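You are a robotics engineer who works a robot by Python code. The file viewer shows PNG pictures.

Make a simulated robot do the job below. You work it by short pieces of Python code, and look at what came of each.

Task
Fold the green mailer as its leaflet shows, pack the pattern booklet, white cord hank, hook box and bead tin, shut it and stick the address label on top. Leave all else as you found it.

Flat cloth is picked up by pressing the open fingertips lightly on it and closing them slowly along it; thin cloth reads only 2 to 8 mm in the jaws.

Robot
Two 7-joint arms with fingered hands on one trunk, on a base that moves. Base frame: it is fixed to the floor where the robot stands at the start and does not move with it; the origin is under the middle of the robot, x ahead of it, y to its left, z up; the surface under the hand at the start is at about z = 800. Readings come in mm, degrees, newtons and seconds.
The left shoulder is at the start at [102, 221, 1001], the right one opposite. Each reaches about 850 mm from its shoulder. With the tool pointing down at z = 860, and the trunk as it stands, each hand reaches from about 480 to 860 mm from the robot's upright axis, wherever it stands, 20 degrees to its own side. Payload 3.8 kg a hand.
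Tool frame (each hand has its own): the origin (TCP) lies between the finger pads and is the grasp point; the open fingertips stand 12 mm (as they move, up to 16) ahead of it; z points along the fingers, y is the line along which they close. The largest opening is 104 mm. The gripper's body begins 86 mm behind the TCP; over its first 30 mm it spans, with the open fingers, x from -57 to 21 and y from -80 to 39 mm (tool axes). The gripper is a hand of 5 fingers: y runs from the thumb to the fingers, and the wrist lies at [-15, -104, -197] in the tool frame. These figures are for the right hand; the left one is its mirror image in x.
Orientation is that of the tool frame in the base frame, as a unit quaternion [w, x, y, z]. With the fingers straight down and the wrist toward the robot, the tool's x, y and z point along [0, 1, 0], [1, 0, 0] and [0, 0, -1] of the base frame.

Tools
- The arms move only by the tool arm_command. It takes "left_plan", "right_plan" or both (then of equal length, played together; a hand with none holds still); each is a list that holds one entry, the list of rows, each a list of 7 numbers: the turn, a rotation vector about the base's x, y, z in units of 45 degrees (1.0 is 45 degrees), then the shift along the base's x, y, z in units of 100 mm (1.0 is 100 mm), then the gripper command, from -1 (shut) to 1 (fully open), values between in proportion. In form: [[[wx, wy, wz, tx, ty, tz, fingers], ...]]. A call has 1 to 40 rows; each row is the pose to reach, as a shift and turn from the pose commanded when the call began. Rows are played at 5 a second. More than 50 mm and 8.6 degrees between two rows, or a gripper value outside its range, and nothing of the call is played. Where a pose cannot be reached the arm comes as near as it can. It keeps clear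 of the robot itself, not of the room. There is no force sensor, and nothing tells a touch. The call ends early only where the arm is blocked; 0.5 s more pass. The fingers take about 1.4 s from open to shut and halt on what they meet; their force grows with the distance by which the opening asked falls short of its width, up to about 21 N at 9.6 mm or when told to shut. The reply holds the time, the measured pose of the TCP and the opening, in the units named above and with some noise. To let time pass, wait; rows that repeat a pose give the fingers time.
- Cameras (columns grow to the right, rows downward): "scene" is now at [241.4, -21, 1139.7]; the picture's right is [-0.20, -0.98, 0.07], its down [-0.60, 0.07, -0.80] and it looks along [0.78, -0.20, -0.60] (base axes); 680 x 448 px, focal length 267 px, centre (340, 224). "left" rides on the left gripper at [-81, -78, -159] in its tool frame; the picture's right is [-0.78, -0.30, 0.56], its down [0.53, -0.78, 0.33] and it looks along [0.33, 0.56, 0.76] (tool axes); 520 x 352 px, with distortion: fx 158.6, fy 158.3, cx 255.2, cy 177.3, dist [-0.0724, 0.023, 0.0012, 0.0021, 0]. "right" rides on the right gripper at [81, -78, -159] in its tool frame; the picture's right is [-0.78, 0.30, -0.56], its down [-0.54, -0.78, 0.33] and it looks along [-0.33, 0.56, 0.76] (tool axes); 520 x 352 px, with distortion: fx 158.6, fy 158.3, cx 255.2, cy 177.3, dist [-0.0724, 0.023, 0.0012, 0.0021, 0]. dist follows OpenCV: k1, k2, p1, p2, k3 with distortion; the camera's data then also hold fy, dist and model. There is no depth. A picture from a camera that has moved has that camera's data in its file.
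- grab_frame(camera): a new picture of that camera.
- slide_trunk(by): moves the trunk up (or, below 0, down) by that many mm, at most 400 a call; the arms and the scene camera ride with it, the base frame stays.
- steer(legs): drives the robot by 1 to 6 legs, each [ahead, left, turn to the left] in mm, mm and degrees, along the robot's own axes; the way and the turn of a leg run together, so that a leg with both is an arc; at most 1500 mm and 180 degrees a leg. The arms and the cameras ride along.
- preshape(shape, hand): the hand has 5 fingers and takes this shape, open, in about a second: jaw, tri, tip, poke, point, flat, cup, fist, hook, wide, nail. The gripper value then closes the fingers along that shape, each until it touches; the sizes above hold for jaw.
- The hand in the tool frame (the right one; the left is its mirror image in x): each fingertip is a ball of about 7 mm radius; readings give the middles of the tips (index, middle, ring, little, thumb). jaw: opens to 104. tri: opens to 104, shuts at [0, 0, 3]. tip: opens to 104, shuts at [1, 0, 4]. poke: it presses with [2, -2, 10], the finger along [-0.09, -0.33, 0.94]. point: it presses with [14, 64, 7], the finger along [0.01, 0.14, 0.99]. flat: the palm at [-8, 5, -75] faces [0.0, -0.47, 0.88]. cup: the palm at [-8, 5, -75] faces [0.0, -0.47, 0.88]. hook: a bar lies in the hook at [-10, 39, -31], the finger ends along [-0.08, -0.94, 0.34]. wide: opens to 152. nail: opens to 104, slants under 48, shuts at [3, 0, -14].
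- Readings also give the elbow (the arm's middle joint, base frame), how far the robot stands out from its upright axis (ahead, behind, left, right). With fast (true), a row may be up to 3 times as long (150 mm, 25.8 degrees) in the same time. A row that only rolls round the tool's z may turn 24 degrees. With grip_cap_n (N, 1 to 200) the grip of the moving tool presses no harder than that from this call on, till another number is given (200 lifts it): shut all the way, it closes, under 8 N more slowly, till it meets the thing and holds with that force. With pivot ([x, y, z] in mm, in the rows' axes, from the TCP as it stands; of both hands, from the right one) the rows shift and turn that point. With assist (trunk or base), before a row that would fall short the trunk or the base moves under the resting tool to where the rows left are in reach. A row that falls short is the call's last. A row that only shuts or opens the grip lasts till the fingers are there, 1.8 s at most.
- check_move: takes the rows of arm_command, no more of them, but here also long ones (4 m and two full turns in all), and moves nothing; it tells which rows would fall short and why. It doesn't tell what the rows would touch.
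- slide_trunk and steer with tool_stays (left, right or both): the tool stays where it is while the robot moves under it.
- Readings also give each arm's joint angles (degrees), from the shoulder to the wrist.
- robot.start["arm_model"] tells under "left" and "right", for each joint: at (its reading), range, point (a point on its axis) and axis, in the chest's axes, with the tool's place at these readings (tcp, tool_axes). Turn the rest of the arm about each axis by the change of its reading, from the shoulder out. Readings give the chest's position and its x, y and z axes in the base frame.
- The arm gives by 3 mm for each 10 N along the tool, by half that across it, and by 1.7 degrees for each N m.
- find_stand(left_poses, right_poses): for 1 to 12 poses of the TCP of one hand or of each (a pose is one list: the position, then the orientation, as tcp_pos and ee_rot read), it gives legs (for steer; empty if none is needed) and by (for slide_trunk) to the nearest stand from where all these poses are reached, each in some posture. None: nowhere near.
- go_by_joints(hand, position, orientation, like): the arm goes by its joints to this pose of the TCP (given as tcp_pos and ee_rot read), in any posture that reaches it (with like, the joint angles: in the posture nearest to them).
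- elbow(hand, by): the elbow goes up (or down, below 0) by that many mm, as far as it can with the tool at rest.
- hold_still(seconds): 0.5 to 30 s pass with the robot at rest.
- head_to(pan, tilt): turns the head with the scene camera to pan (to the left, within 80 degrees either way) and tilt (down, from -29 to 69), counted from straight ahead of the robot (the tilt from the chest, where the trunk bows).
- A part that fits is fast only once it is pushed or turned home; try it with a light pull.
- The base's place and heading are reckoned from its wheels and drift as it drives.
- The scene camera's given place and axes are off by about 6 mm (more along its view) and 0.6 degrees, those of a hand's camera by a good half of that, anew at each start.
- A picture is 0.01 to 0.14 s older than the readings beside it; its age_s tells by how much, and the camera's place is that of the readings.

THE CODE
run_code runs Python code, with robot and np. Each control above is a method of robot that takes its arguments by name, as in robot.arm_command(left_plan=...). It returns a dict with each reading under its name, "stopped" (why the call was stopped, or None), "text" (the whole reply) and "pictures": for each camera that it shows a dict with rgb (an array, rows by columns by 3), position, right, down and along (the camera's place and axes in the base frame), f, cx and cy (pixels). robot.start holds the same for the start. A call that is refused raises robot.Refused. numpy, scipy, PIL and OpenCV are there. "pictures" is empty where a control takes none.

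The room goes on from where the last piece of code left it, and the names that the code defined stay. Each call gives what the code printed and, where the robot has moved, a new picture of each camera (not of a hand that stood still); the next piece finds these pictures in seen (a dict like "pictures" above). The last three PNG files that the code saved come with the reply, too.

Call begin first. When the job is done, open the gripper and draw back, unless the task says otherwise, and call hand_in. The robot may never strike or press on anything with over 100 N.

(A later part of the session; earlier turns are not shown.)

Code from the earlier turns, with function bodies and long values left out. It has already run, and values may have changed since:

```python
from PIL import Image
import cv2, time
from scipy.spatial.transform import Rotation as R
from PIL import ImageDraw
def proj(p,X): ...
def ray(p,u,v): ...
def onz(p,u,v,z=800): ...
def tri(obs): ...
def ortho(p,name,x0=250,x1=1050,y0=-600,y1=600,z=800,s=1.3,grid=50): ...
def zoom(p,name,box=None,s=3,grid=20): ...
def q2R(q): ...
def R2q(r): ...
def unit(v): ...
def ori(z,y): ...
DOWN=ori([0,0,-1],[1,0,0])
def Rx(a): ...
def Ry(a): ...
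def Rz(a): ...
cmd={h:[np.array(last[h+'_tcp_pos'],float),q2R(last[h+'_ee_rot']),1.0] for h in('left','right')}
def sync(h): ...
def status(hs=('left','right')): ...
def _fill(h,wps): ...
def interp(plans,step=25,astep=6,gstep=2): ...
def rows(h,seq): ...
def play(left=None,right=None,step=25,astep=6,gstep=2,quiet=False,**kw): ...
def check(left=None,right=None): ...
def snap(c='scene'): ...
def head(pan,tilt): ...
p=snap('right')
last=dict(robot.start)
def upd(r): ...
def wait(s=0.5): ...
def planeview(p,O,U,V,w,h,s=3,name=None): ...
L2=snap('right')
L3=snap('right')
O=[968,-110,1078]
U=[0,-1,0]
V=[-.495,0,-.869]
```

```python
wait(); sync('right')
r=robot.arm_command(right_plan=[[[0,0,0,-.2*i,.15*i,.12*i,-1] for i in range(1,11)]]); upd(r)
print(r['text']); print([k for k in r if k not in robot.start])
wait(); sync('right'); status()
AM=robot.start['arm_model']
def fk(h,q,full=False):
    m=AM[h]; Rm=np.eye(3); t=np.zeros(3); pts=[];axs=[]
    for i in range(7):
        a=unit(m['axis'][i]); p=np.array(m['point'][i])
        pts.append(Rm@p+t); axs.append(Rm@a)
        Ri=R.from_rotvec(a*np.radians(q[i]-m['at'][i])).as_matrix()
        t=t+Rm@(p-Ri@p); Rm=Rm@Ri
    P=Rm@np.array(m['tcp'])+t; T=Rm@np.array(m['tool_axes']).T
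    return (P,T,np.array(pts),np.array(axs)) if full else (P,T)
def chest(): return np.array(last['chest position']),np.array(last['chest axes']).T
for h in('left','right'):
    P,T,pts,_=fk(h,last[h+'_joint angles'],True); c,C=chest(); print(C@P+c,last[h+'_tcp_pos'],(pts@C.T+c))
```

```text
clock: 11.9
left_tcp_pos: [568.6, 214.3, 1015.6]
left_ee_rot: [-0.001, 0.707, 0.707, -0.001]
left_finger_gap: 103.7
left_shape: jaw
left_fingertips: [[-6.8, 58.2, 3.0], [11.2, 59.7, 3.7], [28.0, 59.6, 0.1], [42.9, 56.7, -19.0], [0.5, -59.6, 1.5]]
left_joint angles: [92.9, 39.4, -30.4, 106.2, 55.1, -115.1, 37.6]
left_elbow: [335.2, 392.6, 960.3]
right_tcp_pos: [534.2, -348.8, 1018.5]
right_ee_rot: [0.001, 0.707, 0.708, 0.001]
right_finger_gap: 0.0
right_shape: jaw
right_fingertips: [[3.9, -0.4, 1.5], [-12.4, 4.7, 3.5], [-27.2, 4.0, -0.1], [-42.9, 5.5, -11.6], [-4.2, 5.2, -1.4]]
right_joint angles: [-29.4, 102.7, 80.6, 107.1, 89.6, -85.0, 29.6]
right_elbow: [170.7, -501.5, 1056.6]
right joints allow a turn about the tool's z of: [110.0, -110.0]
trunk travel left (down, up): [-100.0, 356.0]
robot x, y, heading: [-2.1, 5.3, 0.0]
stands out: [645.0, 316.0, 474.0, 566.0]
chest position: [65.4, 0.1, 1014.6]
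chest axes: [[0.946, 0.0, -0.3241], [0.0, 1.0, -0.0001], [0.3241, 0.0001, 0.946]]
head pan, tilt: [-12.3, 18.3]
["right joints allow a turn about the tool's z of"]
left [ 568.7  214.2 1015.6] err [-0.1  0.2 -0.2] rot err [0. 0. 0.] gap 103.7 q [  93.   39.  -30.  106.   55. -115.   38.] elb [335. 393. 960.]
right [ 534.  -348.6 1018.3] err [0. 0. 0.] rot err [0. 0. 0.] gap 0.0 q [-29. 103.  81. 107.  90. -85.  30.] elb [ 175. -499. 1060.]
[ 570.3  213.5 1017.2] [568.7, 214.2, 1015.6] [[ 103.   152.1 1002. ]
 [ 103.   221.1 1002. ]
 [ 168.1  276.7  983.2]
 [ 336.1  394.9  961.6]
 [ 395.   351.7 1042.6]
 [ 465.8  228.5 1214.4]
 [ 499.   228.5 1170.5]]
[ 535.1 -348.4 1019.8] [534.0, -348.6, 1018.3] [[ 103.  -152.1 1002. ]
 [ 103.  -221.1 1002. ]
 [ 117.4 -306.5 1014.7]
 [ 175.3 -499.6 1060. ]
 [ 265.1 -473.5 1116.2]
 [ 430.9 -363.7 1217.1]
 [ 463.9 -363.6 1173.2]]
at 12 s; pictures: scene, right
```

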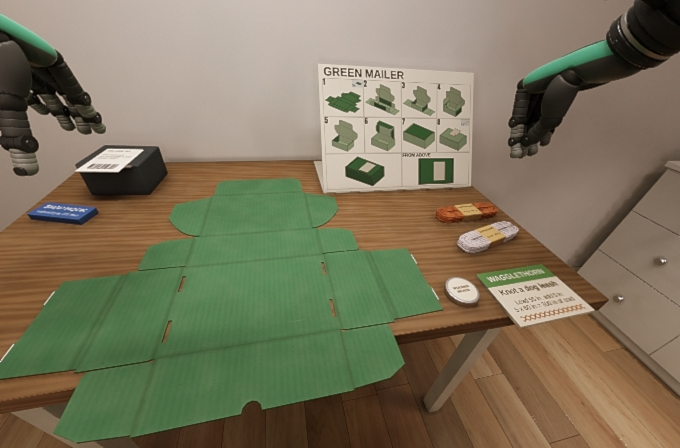

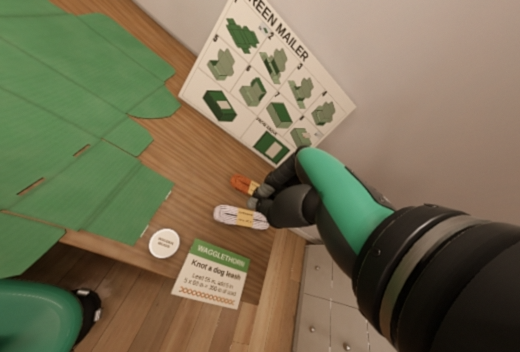

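```python
KEYS=set(robot.start.keys())
def extra(r):
    return [l for l in r['text'].split('\n') if l.split(':')[0] not in KEYS and 'joints allow a turn' not in l]
def play(left=None,right=None,step=25,astep=6,gstep=2,quiet=False,**kw):
    plans={h:w for h,w in(('left',left),('right',right)) if w is not None}
    seq=interp(plans,step,astep,gstep); n=len(next(iter(seq.values()))); i=0
    while i<n:
        j=min(n,i+40)
        while j>i+1 and any(np.degrees((s[1]*cmd[h][1].inv()).magnitude())>170 for h in seq for s in seq[h][i:j]): j-=1
        r=upd(robot.arm_command(**{h+'_plan':[rows(h,seq[h][i:j])] for h in seq},**kw))
        for h in seq: cmd[h]=list(seq[h][j-1])
        ex=extra(r)
        if ex: print('NOTE:',ex)
        big=any(np.linalg.norm(np.array(last[h+'_tcp_pos'])-cmd[h][0])>12 for h in seq)
        if r['stopped'] or big or any('short' in e for e in ex):
            print('STOPPED:',r['stopped']); status(list(seq))
            for h in seq: sync(h)
            raise RuntimeError('move ended early')
        i=j
    if not quiet: status(list(seq))
    return True
r=head(3,35); print(extra(r))
S1=snap(); zoom(S1,'a.png',s=2.4)
ortho(S1,'b.png',340,920,-280,340,802,s=2.4)
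```

```text
[]
at 14 s; pictures: scene, a.png, b.png
```

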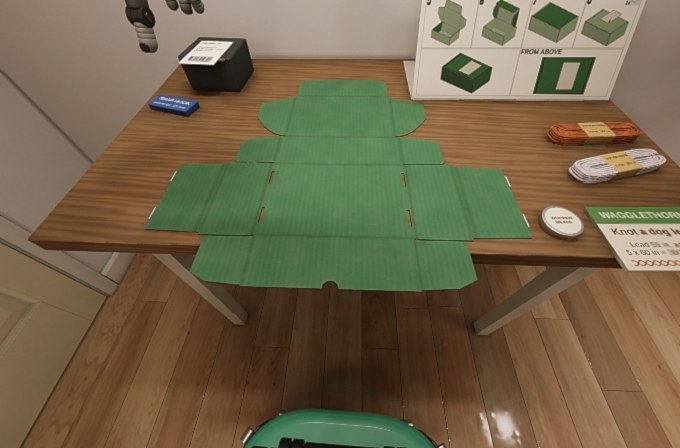

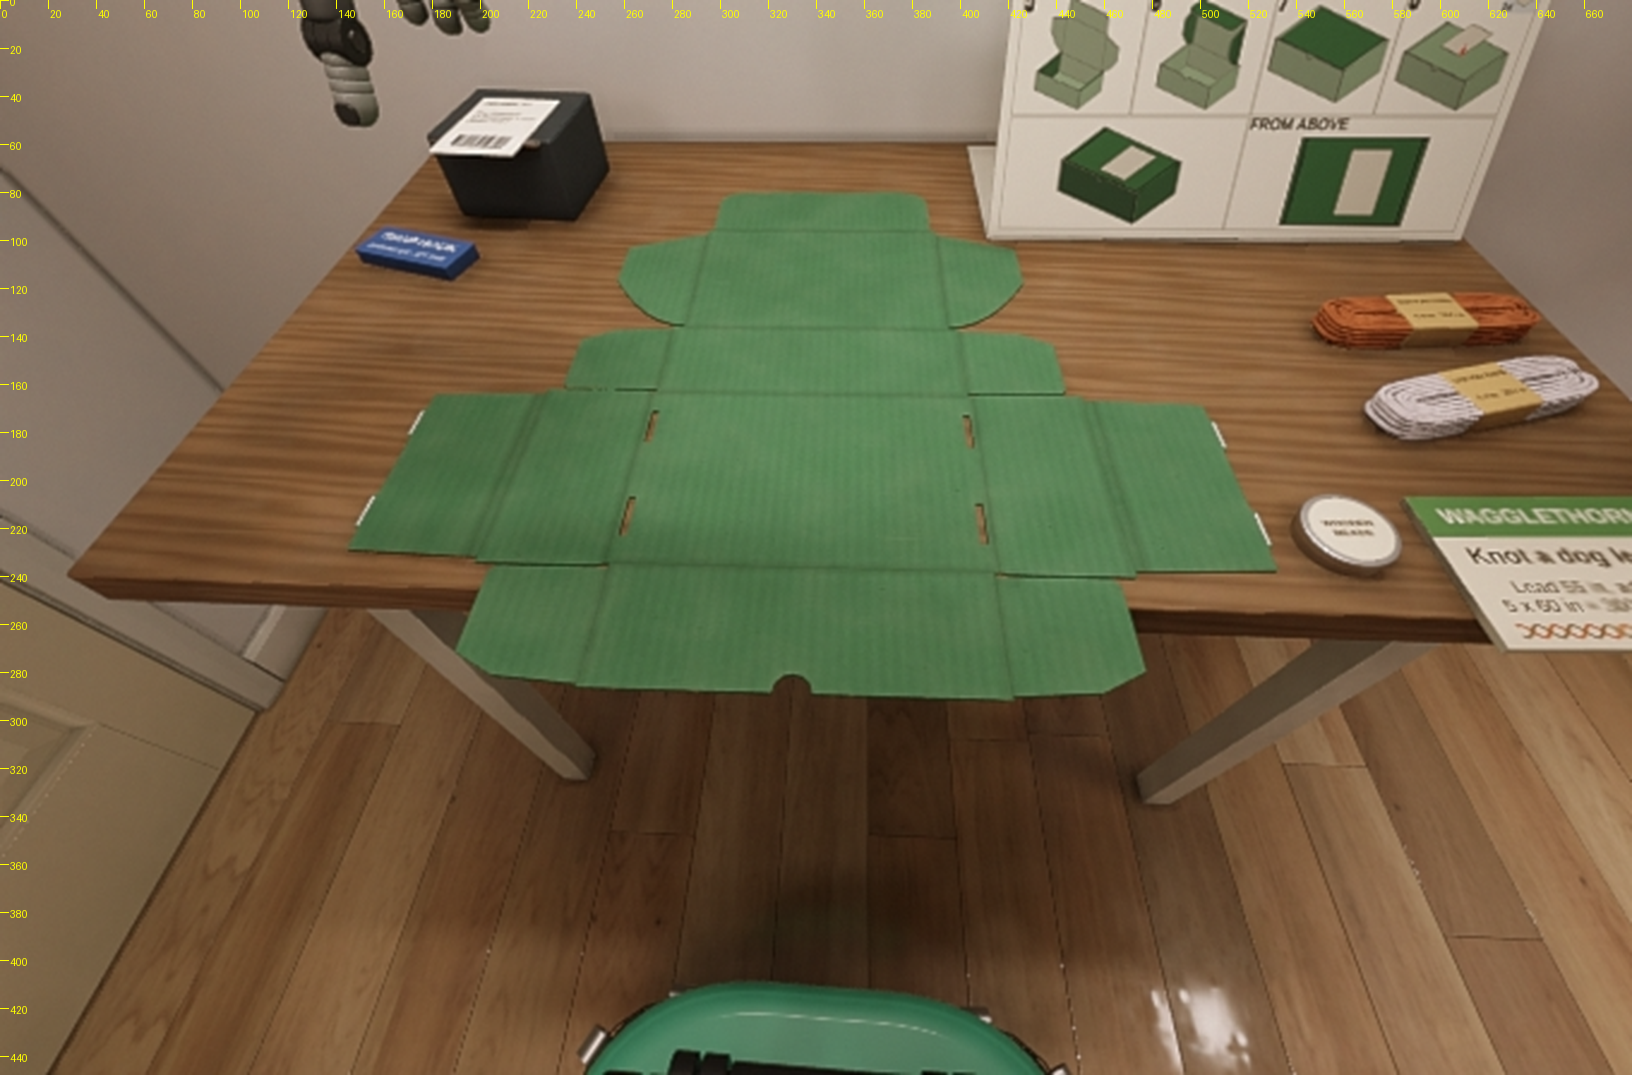

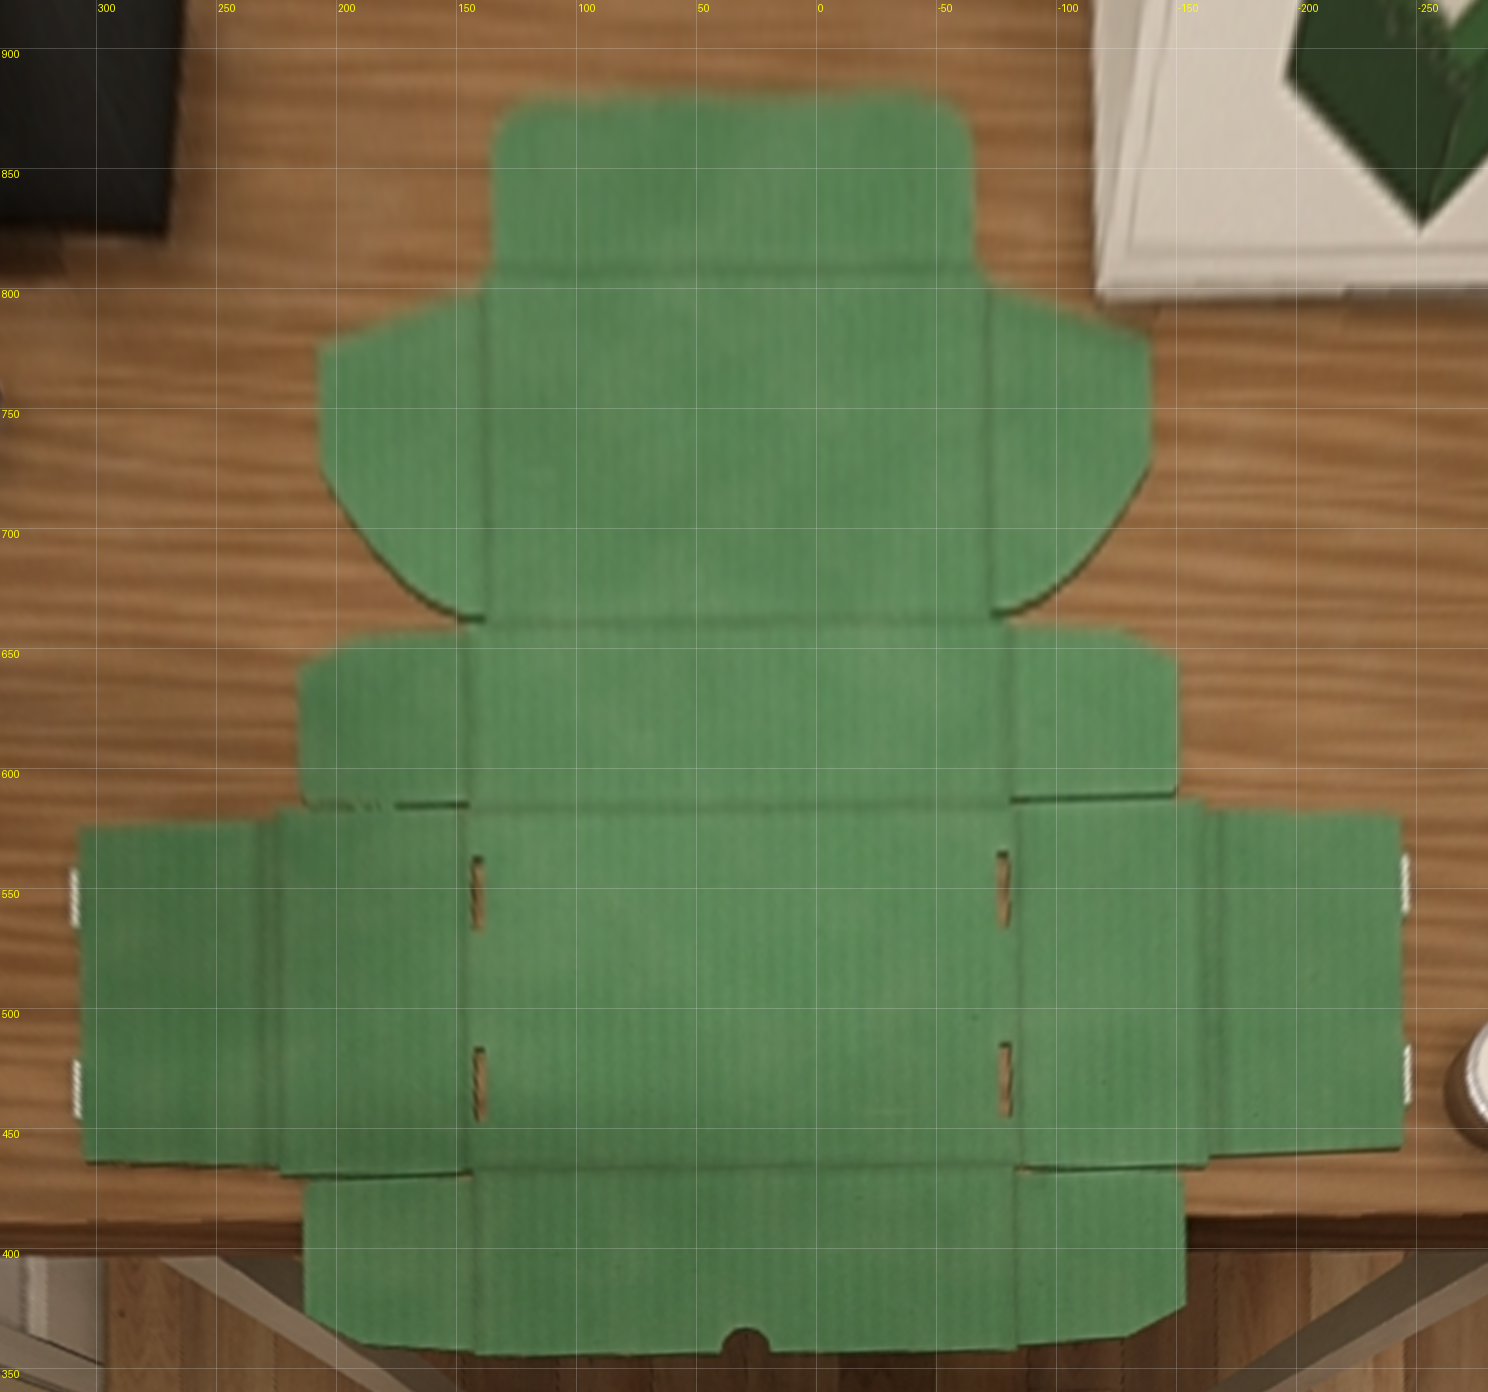

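```python
def play(left=None,right=None,step=25,astep=6,gstep=2,quiet=False,chk=True,maxerr=12,**kw):
    plans={h:w for h,w in(('left',left),('right',right)) if w is not None}
    seq=interp(plans,step,astep,gstep); n=len(next(iter(seq.values()))); i=0
    if chk:
        idx=sorted(set(np.linspace(0,n-1,min(n,40)).round().astype(int)))
        t=robot.check_move(**{h+'_plan':[rows(h,[seq[h][k] for k in idx])] for h in seq})['text']
        if 'every row is in reach' not in t:
            print('CHECK (%d rows):'%len(idx),t); raise RuntimeError('not in reach, nothing moved')
    while i<n:
        j=min(n,i+40)
        while j>i+1 and any(np.degrees((s[1]*cmd[h][1].inv()).magnitude())>170 for h in seq for s in seq[h][i:j]): j-=1
        r=upd(robot.arm_command(**{h+'_plan':[rows(h,seq[h][i:j])] for h in seq},**kw))
        for h in seq: cmd[h]=list(seq[h][j-1])
        ex=extra(r)
        if ex: print('NOTE:',ex)
        big=any(np.linalg.norm(np.array(last[h+'_tcp_pos'])-cmd[h][0])>maxerr for h in seq)
        if r['stopped'] or big or any('short' in e for e in ex):
            print('STOPPED:',r['stopped']); status(list(seq))
            for h in seq: sync(h)
            raise RuntimeError('move ended early')
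        i=j
    if not quiet: status(list(seq))
    return True
CAL=[]
def cal(c):
    wait(0.8); p=snap(c); CAL.append((c,p)); return p
cal('scene')
for pos,rot in [([560,-120,960],DOWN),([600,-40,930],Rz(25)*DOWN),([600,-120,940],Rz(45)*Ry(-15)*DOWN),([660,-180,930],Rz(20)*Ry(-25)*DOWN),([560,-200,900],Rz(60)*Ry(-20)*DOWN),([540,-300,980],Ry(-10)*DOWN)]:
    try: play(right=[(pos,rot)]); cal('right')
    except RuntimeError as e: print(e)
for pos,rot in [([580,170,960],DOWN),([600,90,930],Rz(-25)*DOWN),([600,170,940],Rz(-45)*Ry(-15)*DOWN),([660,230,930],Rz(-20)*Ry(-25)*DOWN),([560,250,900],Rz(-60)*Ry(-20)*DOWN),([560,330,980],Ry(-10)*DOWN)]:
    try: play(left=[(pos,rot)]); cal('left')
    except RuntimeError as e: print(e)
for pt in [(-15,25),(20,30),(3,28)]:
    head(*pt); cal('scene')
def sheet(ims,name,cols=3):
    w=max(i.width for i in ims); h=max(i.height for i in ims)
    S=Image.new('RGB',(w*cols,h*((len(ims)+cols-1)//cols)))
    for k,i in enumerate(ims): S.paste(i,((k%cols)*w,(k//cols)*h))
    S.save(name)
sheet([ortho(p,None,340,920,-280,340,802,s=.7) for c,p in CAL],'a.png',4)
```

```text
right [ 561.2 -119.3  960. ] err [1.2 0.7 0. ] rot err [-0.2 -0.3 -0.3] gap 0.0 q [-38. 133.  79. 112.  82. -78.  66.] elb [ 288. -417. 1119.]
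right [601.  -39.3 928.1] err [ 1.   0.7 -1.9] rot err [-0.2  0.1 -0.3] gap 0.0 q [-48. 144.  81.  99.  86. -64.  42.] elb [ 332. -372. 1104.]
right [ 601.3 -116.8  939.8] err [ 1.3  3.2 -0.2] rot err [ 0.1  0.1 -0. ] gap 0.0 q [-49. 121.  80. 108. 100. -44.   4.] elb [ 263. -457. 1068.]
right [ 662.6 -175.7  929.3] err [ 2.6  4.3 -0.7] rot err [ 0.1 -0.  -0.1] gap 0.0 q [-49. 117.  73. 110.  61. -38.  46.] elb [ 249. -466. 1058.]
right [ 563.  -197.   897.2] err [ 3.   3.  -2.8] rot err [ 0.3 -0.1 -0.1] gap 0.0 q [-51. 104.  74. 108. 131. -44. -42.] elb [ 200. -500. 1030.]
right [ 540.2 -294.9  980.9] err [0.2 5.1 0.9] rot err [ 0.3 -0.1 -0.2] gap 0.0 q [-29.  99.  73. 123.  77. -72.  44.] elb [ 162. -504. 1047.]
left [580.4 169.  960.9] err [ 0.4 -1.   0.9] rot err [0.1 0.1 0. ] gap 103.7 q [  94.   43.  -44.  110.   57. -105.   47.] elb [330. 402. 965.]
left [598.8  90.3 932.2] err [-1.2  0.3  2.2] rot err [0.2 0.1 0.3] gap 103.7 q [ 92.  34. -47. 103.  61. -93.  28.] elb [348. 367. 944.]
left [600.  168.4 940. ] err [ 0.  -1.6  0. ] rot err [ 0.  -0.1 -0. ] gap 103.7 q [ 76.  52. -31. 107.  81. -73.  -4.] elb [276. 444. 919.]
left [659.6 228.6 932. ] err [-0.4 -1.4  2. ] rot err [0.  0.2 0.1] gap 103.7 q [ 69.  56. -29. 109.  58. -60.  18.] elb [248. 457. 907.]
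left [558.4 250.6 900.6] err [-1.6  0.6  0.6] rot err [-0.  -0.  -0.1] gap 103.7 q [ 56.  67. -17. 104. 110. -68. -38.] elb [197. 486. 919.]
left [561.2 330.4 981.4] err [1.2 0.4 1.4] rot err [ 0.1 -0.3  0.1] gap 103.7 q [ 75.  72. -23. 116.  68. -86.  32.] elb [202. 495. 969.]
at 51 s; pictures: scene, right, left, a.png
```

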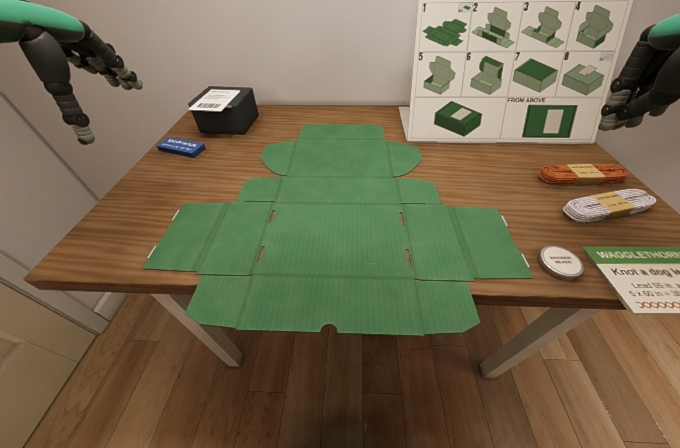

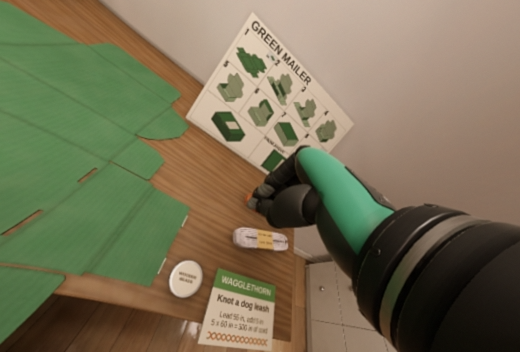

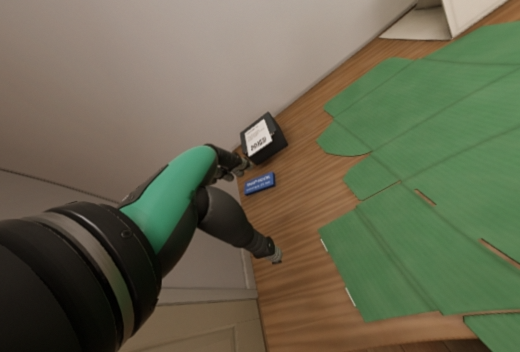

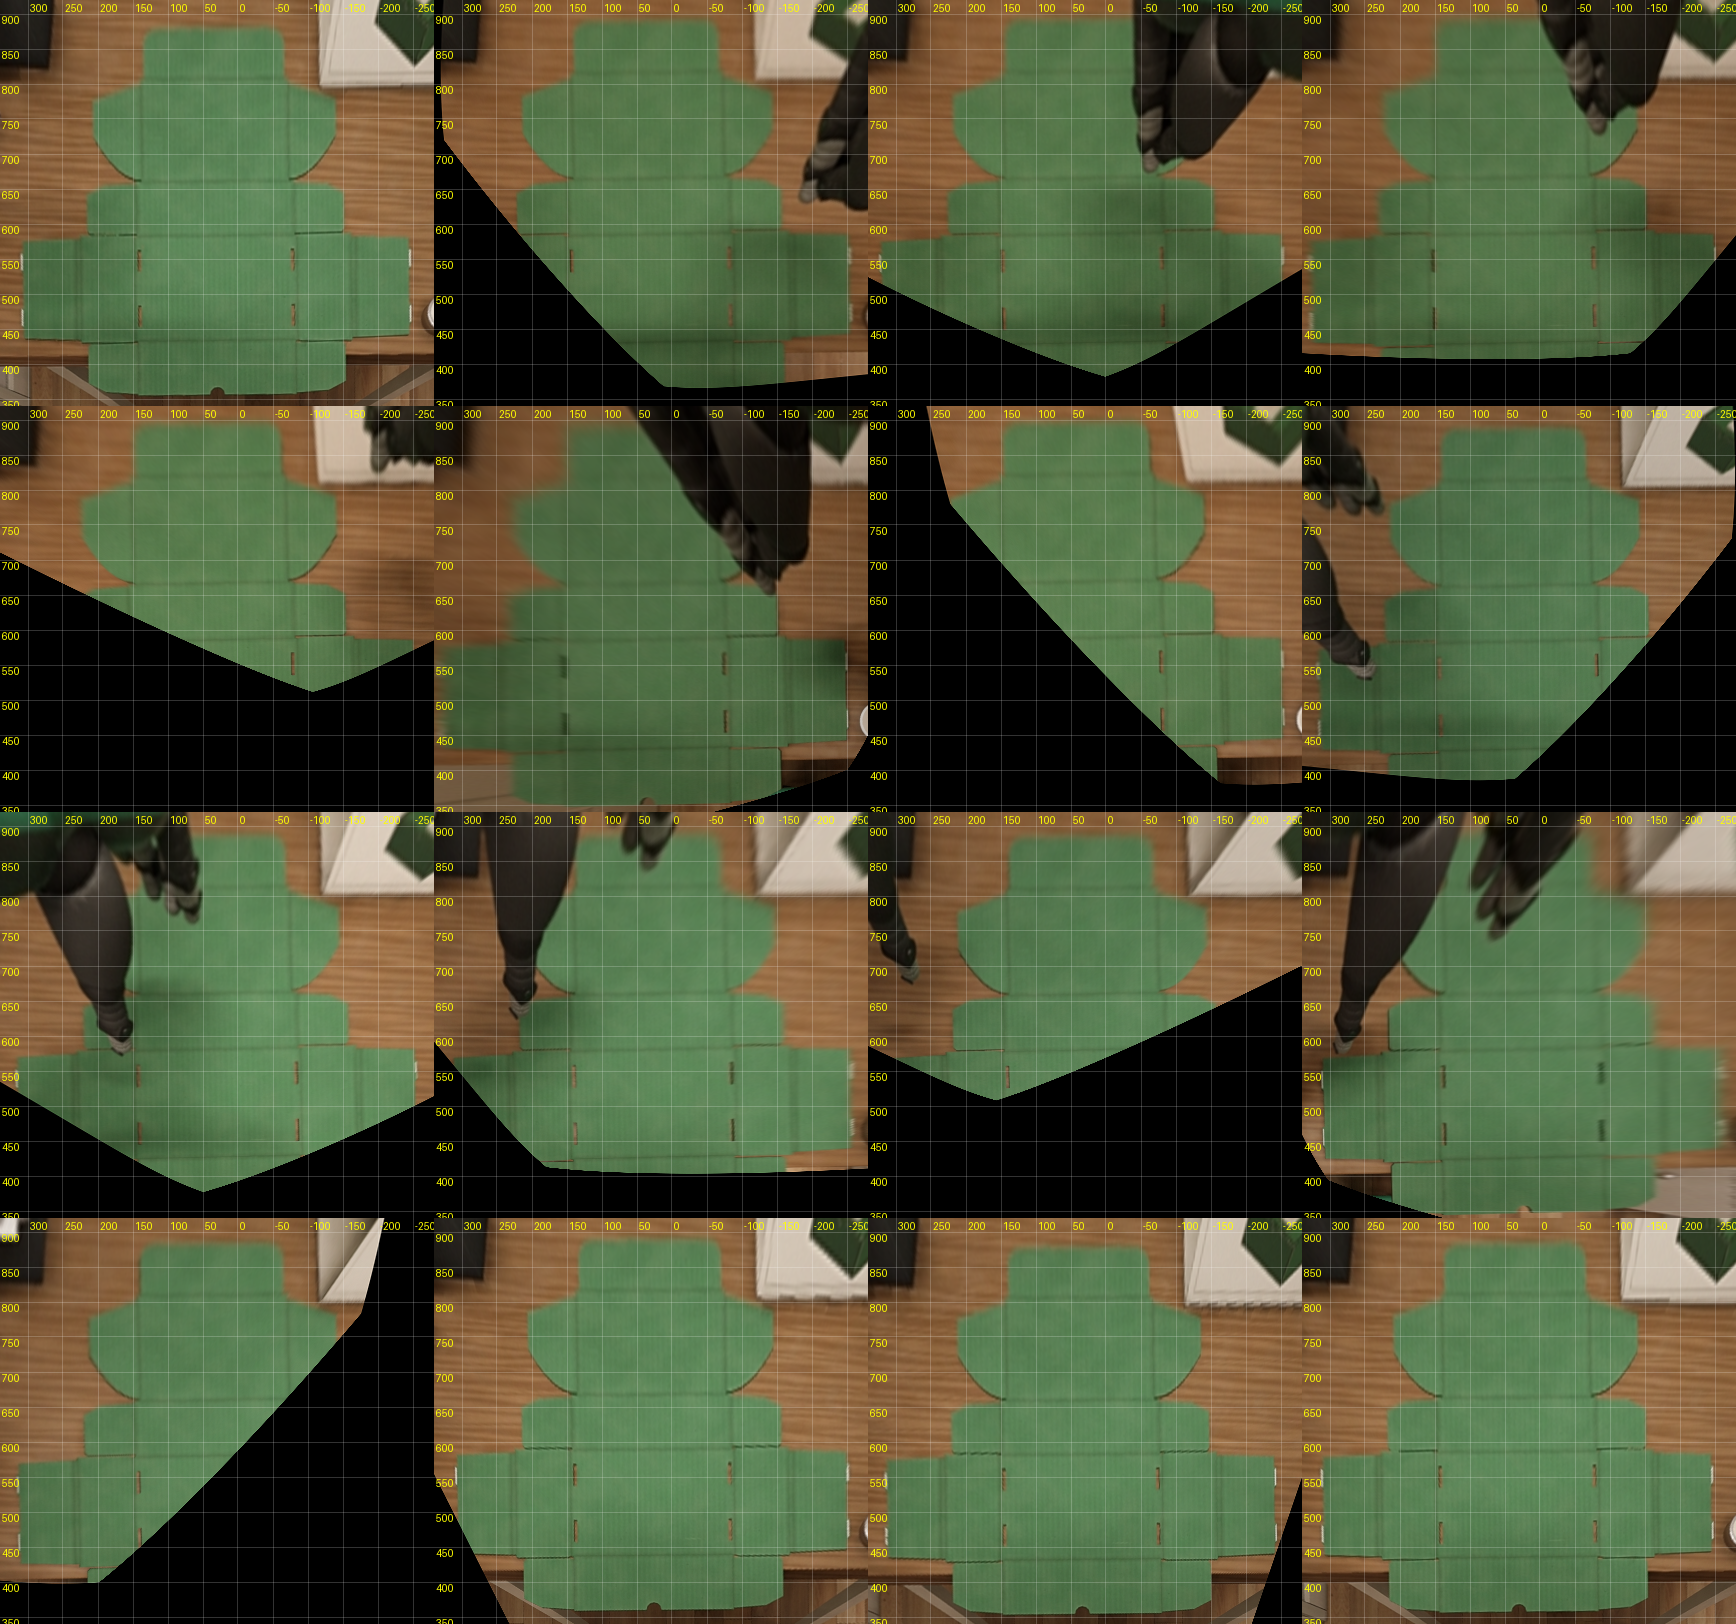

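```python
from scipy.optimize import least_squares
def green(im):
    a=np.asarray(im).astype(np.float32)+1; return (a[...,1]-a[...,0])/(a[...,1]+a[...,0])
s=1.5; X0,X1,Y0,Y1=320,940,-300,360
orth=[np.asarray(ortho(p,None,X0,X1,Y0,Y1,802,s=s,grid=0)) for c,p in CAL]
G=[cv2.GaussianBlur(green(o),(0,0),1.5) for o in orth]
feat=[(548,141),(468,141),(550,-78),(470,-78),(436,305),(575,306),(442,-244),(580,-243),(580,216),(588,-151),(641,216),(646,-151),(662,143),(663,-76),(776,207),(778,-140),(803,137),(804,-67),(872,130),(874,-60),(362,30),(430,215),(434,-154),(372,213),(376,-154),(726,207),(728,-140)]
obs=[]; w=24; m=24
for fi,(x,y) in enumerate(feat):
    r0=int(round((X1-x)*s)); c0=int(round((Y1-y)*s)); T=G[0][r0-w:r0+w,c0-w:c0+w]
    for k in range(len(CAL)):
        A=G[k][r0-w-m:r0+w+m,c0-w-m:c0+w+m]
        res=cv2.matchTemplate(A,T,cv2.TM_CCOEFF_NORMED); _,mx,_,(cx,cy)=cv2.minMaxLoc(res)
        if mx<0.85 or min(cx,cy)==0 or max(cx,cy)>=2*m: continue
        patch=orth[k][r0-m+cy-w:r0-m+cy+w,c0-m+cx-w:c0-m+cx+w]
        if (patch.max(-1)<40).mean()>0.04: continue
        dx=.5*(res[cy,cx-1]-res[cy,cx+1])/(res[cy,cx-1]-2*mx+res[cy,cx+1]); dy=.5*(res[cy-1,cx]-res[cy+1,cx])/(res[cy-1,cx]-2*mx+res[cy+1,cx])
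        Xo=[X1-(r0-m+cy+dy)/s,Y1-(c0-m+cx+dx)/s,802]
        obs.append((fi,k,proj(CAL[k][1],Xo)))
print(len(obs))
cams=['scene','left','right']
def corr(p,v):
    M=np.stack([p['right'],p['down'],p['along']],1); M2=M@R.from_rotvec(np.radians(v[3:6])).as_matrix()
    q=dict(p); q['position']=p['position']+M@v[:3]; q['right'],q['down'],q['along']=M2.T; return q
def resid(v):
    out=[]; pts=v[19:].reshape(-1,2)
    Pc=[corr(p,v[6*cams.index(c):6*cams.index(c)+6]) for c,p in CAL]
    for fi,k,uv in obs: out+=list(proj(Pc[k],[pts[fi,0],pts[fi,1],v[18]])-uv)
    out+=list(v[:18]/np.tile([6,6,6,.8,.8,.8],3)*.4)+list(((pts-np.array(feat))/200).ravel())
    return np.array(out)
sol=least_squares(resid,np.r_[np.zeros(18),802,np.ravel(feat)],loss='soft_l1',f_scale=.5)
v=sol.x; np.set_printoptions(precision=2); print(v[:18].reshape(3,6),v[18]); rr=resid(v)[:2*len(obs)].reshape(-1,2)
for k in range(len(CAL)):
    i=[j for j,o in enumerate(obs) if o[1]==k]; print(k,CAL[k][0],len(i),rr[i].mean(0),rr[i].std(0))
print(np.c_[np.array(feat),v[19:].reshape(-1,2)])
np.set_printoptions(precision=1)
```

```text
293
[[  4.2    4.03 -12.04  -0.13  -0.47  -0.74]
 [ -0.59   4.5    0.95  -0.02   0.18  -0.39]
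 [ -3.13   3.05  -1.1    0.01  -0.17  -0.46]] 801.6646592150288
0 scene 27 [0.06 0.02] [0.31 0.15]
1 right 19 [ 0.02 -0.34] [0.21 0.19]
2 right 15 [0.03 0.45] [0.33 0.54]
3 right 16 [-0.1   0.21] [0.31 0.23]
4 right 11 [-0.49 -0.01] [0.36 0.25]
5 right 14 [ 0.38 -0.67] [0.37 0.31]
6 right 11 [0.15 0.49] [0.18 0.21]
7 left 19 [0.82 0.33] [0.46 0.28]
8 left 17 [-0.18 -0.25] [0.29 0.37]
9 left 19 [-0.32 -0.02] [1.08 0.65]
10 left 13 [-0.48 -0.03] [0.25 0.3 ]
11 left 19 [0.02 0.17] [0.57 0.68]
12 left 14 [-0.06 -0.35] [0.28 0.4 ]
13 scene 26 [-0.02 -0.08] [0.33 0.17]
14 scene 26 [0.   0.03] [0.22 0.17]
15 scene 27 [-0.    0.02] [0.26 0.18]
[[ 548.    141.    542.48  144.17]
 [ 468.    141.    460.16  143.17]
 [ 550.    -78.    548.84  -80.01]
 [ 470.    -78.    466.35  -81.39]
 [ 436.    305.    424.8   309.91]
 [ 575.    306.    565.76  312.62]
 [ 442.   -244.    440.19 -251.92]
 [ 580.   -243.    580.56 -248.29]
 [ 580.    216.    573.04  220.84]
 [ 588.   -151.    587.94 -153.93]
 [ 641.    216.    635.46  221.78]
 [ 646.   -151.    646.85 -152.86]
 [ 662.    143.    658.21  144.58]
 [ 663.    -76.    662.75  -74.62]
 [ 776.    207.    773.01  214.08]
 [ 778.   -140.    781.19 -140.04]
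 [ 803.    137.    801.75  144.12]
 [ 804.    -67.    806.81  -64.43]
 [ 872.    130.    872.13  137.23]
 [ 874.    -60.    877.11  -56.91]
 [ 362.     30.    354.28   27.3 ]
 [ 430.    215.    420.21  217.1 ]
 [ 434.   -154.    430.58 -159.93]
 [ 372.    213.    361.12  214.96]
 [ 376.   -154.    371.34 -160.75]
 [ 726.    207.    722.49  213.57]
 [ 728.   -140.    730.45 -140.68]]
at 51 s; pictures: none, as the robot has not moved
```

```python
CV={c:v[6*i:6*i+6].copy() for i,c in enumerate(cams)}
def snap(c='scene',w=0):
    if w: wait(w)
    r=upd(robot.grab_frame(camera=c)); return corr(r['pictures'][c],CV[c])
def tips(h):
    return q2R(last[h+'_ee_rot']).apply(np.array(last[h+'_fingertips']))+np.array(last[h+'_tcp_pos'])
acc=0
th=np.radians(1.5); Uu=np.array([np.cos(th),np.sin(th),0]); Vv=np.array([-np.sin(th),np.cos(th),0]); C0=np.array([504.5,31.5,801.7])
ims=[np.asarray(planeview(corr(CAL[k][1],CV['scene']),C0+400*Uu+300*Vv,-Vv,-Uu,600,570,2.6)).astype(float) for k in(0,13,14,15)]
im=Image.fromarray(np.clip(np.mean(ims,0)*1.3,0,255).astype(np.uint8)); d=ImageDraw.Draw(im,'RGBA')
for u in range(-160,400,20): d.line([(0,(400-u)*2.6),(1560,(400-u)*2.6)],fill=(255,255,255,40)); d.text((2,(400-u)*2.6),str(u),fill='yellow')
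for u in range(-280,300,20): d.line([((300-u)*2.6,0),((300-u)*2.6,1500)],fill=(255,255,255,40)); d.text(((300-u)*2.6+2,2),str(u),fill='yellow')
im.save('a.png')
p=snap(); im=zoom(p,None,s=2.4); d=ImageDraw.Draw(im)
for h in('left','right'):
    for t in tips(h):
        u,w_=proj(p,t)*2.4; rr_=7*p['f']/((t-p['position'])@p['along'])*2.4; d.ellipse([u-rr_,w_-rr_,u+rr_,w_+rr_],outline='red')
im.save('b.png')
```

```text
at 51 s; pictures: a.png, b.png
```

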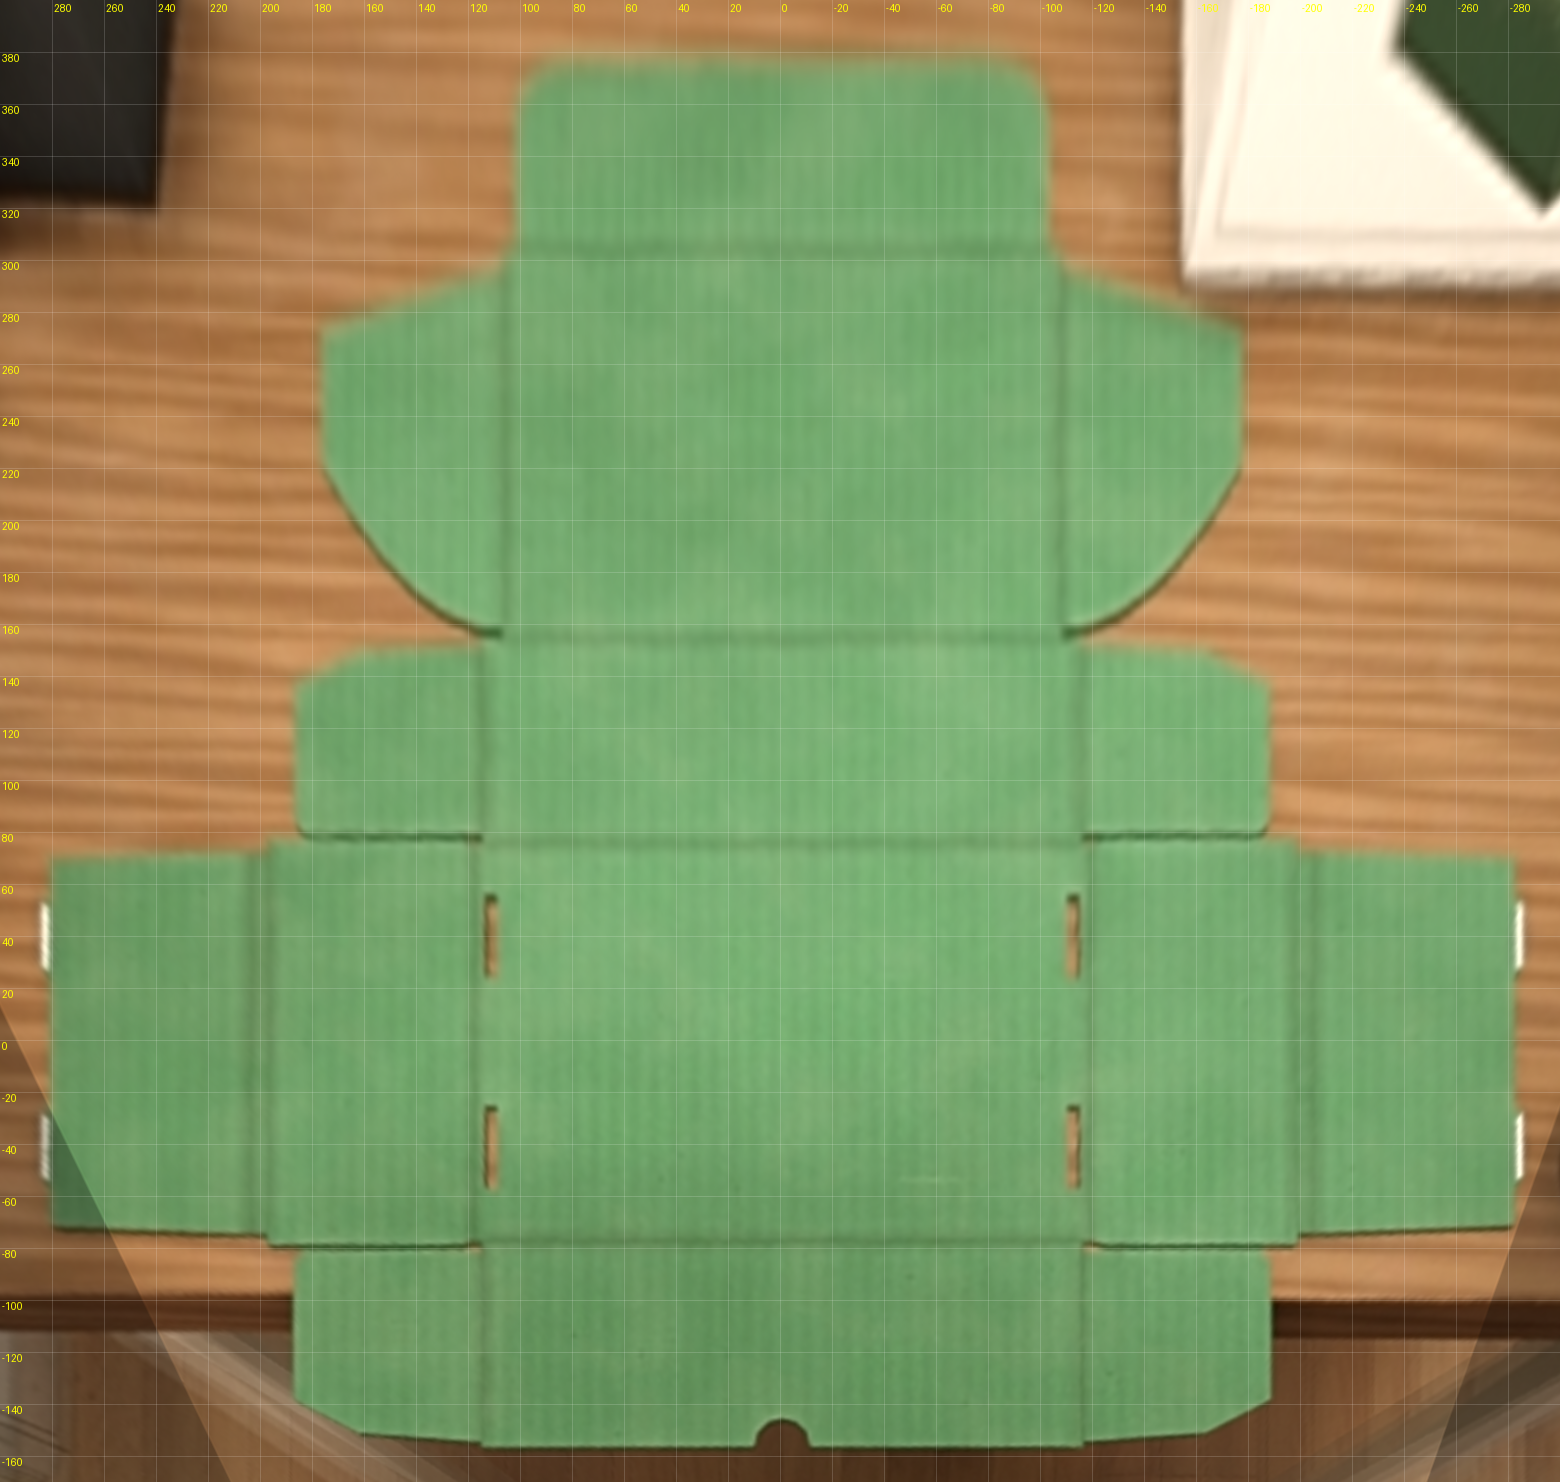

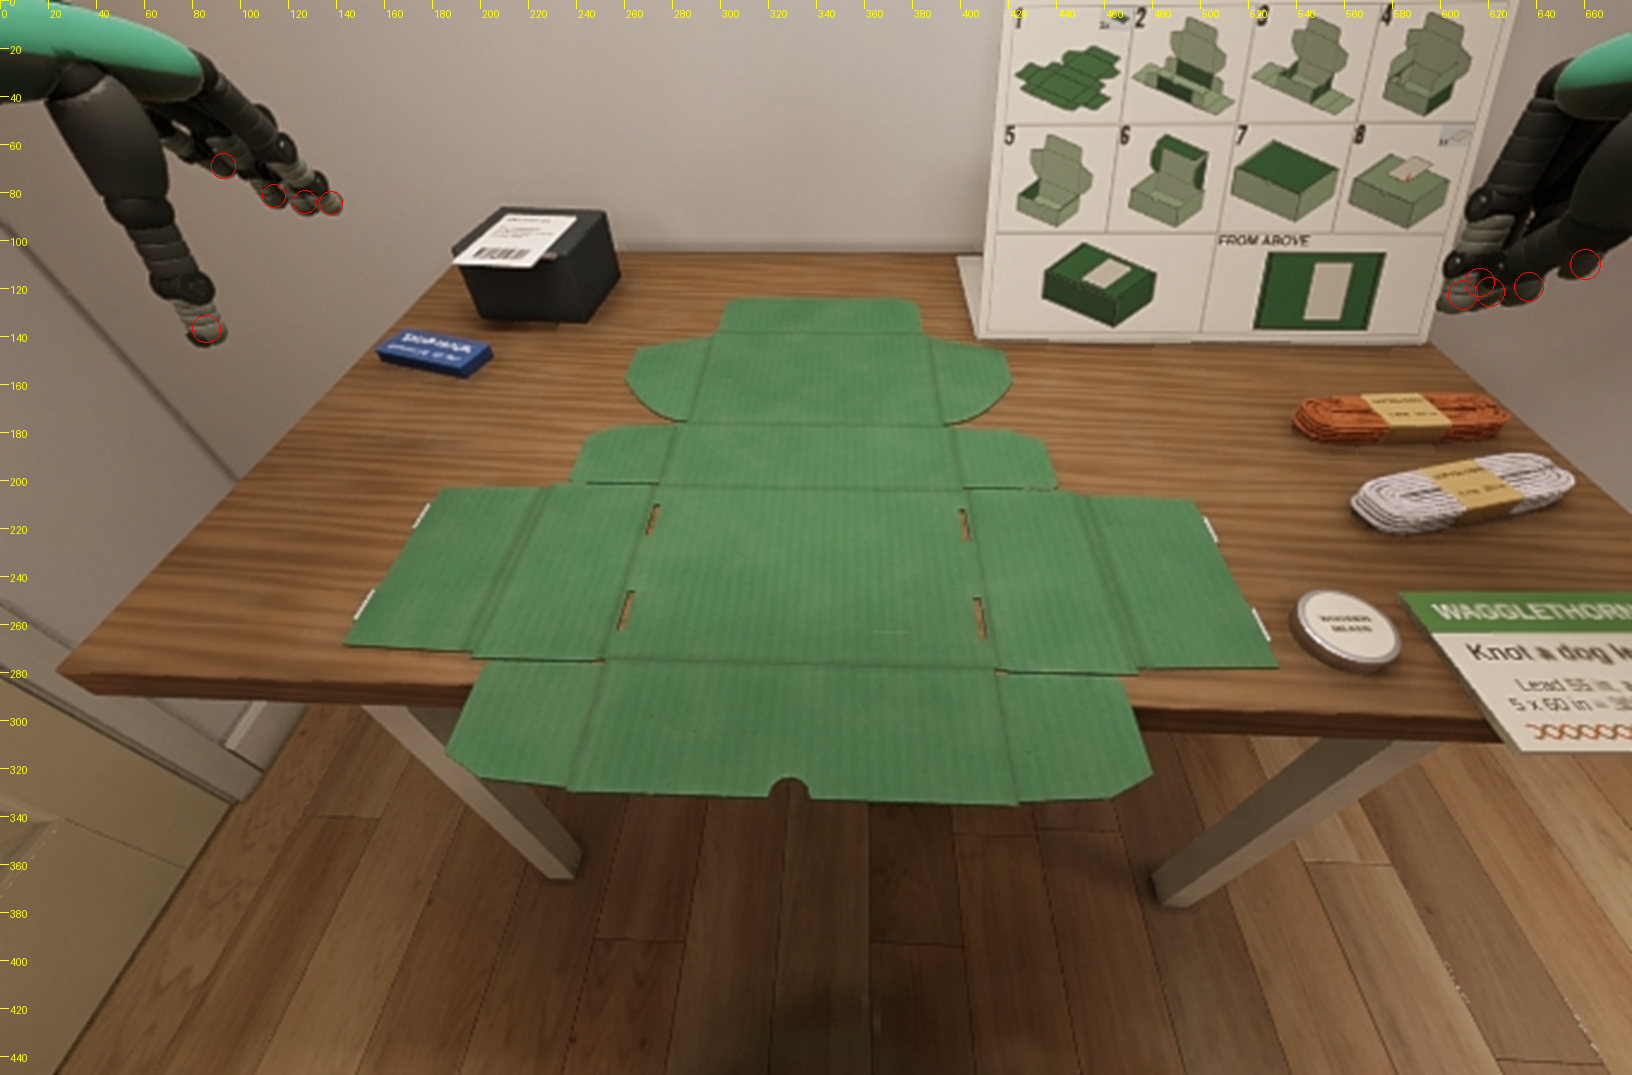

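```python
def shape(h,s):
    r=upd(robot.preshape(shape=s,hand=h)); cmd[h][2]=1.0
    ex=extra(r)
    if ex: print(ex)
    print(h,s,last[h+'_finger_gap'],last[h+'_fingertips'])
play(right=[([520,-60,960],Rz(80)*Ry(-10)*DOWN,1)])
ims=[]
for s_ in ['jaw','poke','point','flat','hook','nail','tip','tri','fist']:
    shape('right',s_); p=snap(w=.5); im=zoom(p,None,(300,0,600,220),s=1.9,grid=0); ImageDraw.Draw(im).text((5,5),s_,fill='red'); ims.append(im)
sheet(ims,'a.png',3)
```

```text
right [522.4 -58.2 960. ] err [2.4 1.8 0. ] rot err [0.3 0.2 0.1] gap 95.5 q [-46. 128.  82. 103. 132. -57. -34.] elb [ 288. -433. 1081.]
right jaw 97.5 [[6.4, 57.1, 3.3], [-10.2, 58.3, 3.2], [-28.6, 59.6, 0.2], [-41.9, 55.7, -17.1], [-0.5, -59.2, 1.8]]
right poke 0.1 [[2.2, 3.1, 3.4], [-9.4, -4.2, -46.4], [-24.4, -7.1, -52.1], [-39.1, -8.8, -54.6], [12.1, -0.8, -39.1]]
right point 0.1 [[13.5, 66.7, -1.3], [-9.2, -8.1, -51.5], [-25.6, -10.7, -58.1], [-37.6, -10.7, -61.9], [19.0, 33.2, -27.1]]
right flat 95.9 [[11.7, 95.3, -22.5], [-10.6, 98.7, -13.3], [-31.8, 89.0, -15.5], [-55.3, 66.3, -27.6], [41.6, 55.9, -47.2]]
right hook 40.0 [[8.6, 34.2, -15.9], [-9.9, 39.1, -8.7], [-28.4, 34.2, -13.8], [-47.9, 25.1, -28.2], [49.0, 50.3, -43.0]]
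right nail 93.4 [[0.7, 56.5, 2.9], [-9.0, -1.9, -42.9], [-24.8, -6.2, -53.6], [-36.9, -7.1, -58.1], [5.5, -55.7, 3.5]]
right tip 90.5 [[0.4, 58.0, 1.6], [-9.1, -4.0, -47.0], [-24.3, -7.4, -55.2], [-35.7, -8.6, -61.6], [0.5, -58.9, 1.3]]
right tri 93.4 [[9.4, 59.1, 2.9], [-8.9, 53.8, 4.8], [-24.3, -7.4, -55.2], [-35.7, -8.6, -61.6], [0.5, -58.9, 1.3]]
right fist 0.2 [[6.1, -6.0, -56.3], [-10.6, -7.4, -52.3], [-25.3, -11.4, -58.1], [-37.7, -10.5, -60.1], [20.9, 21.2, -19.3]]
at 74 s; pictures: scene, right, a.png
```

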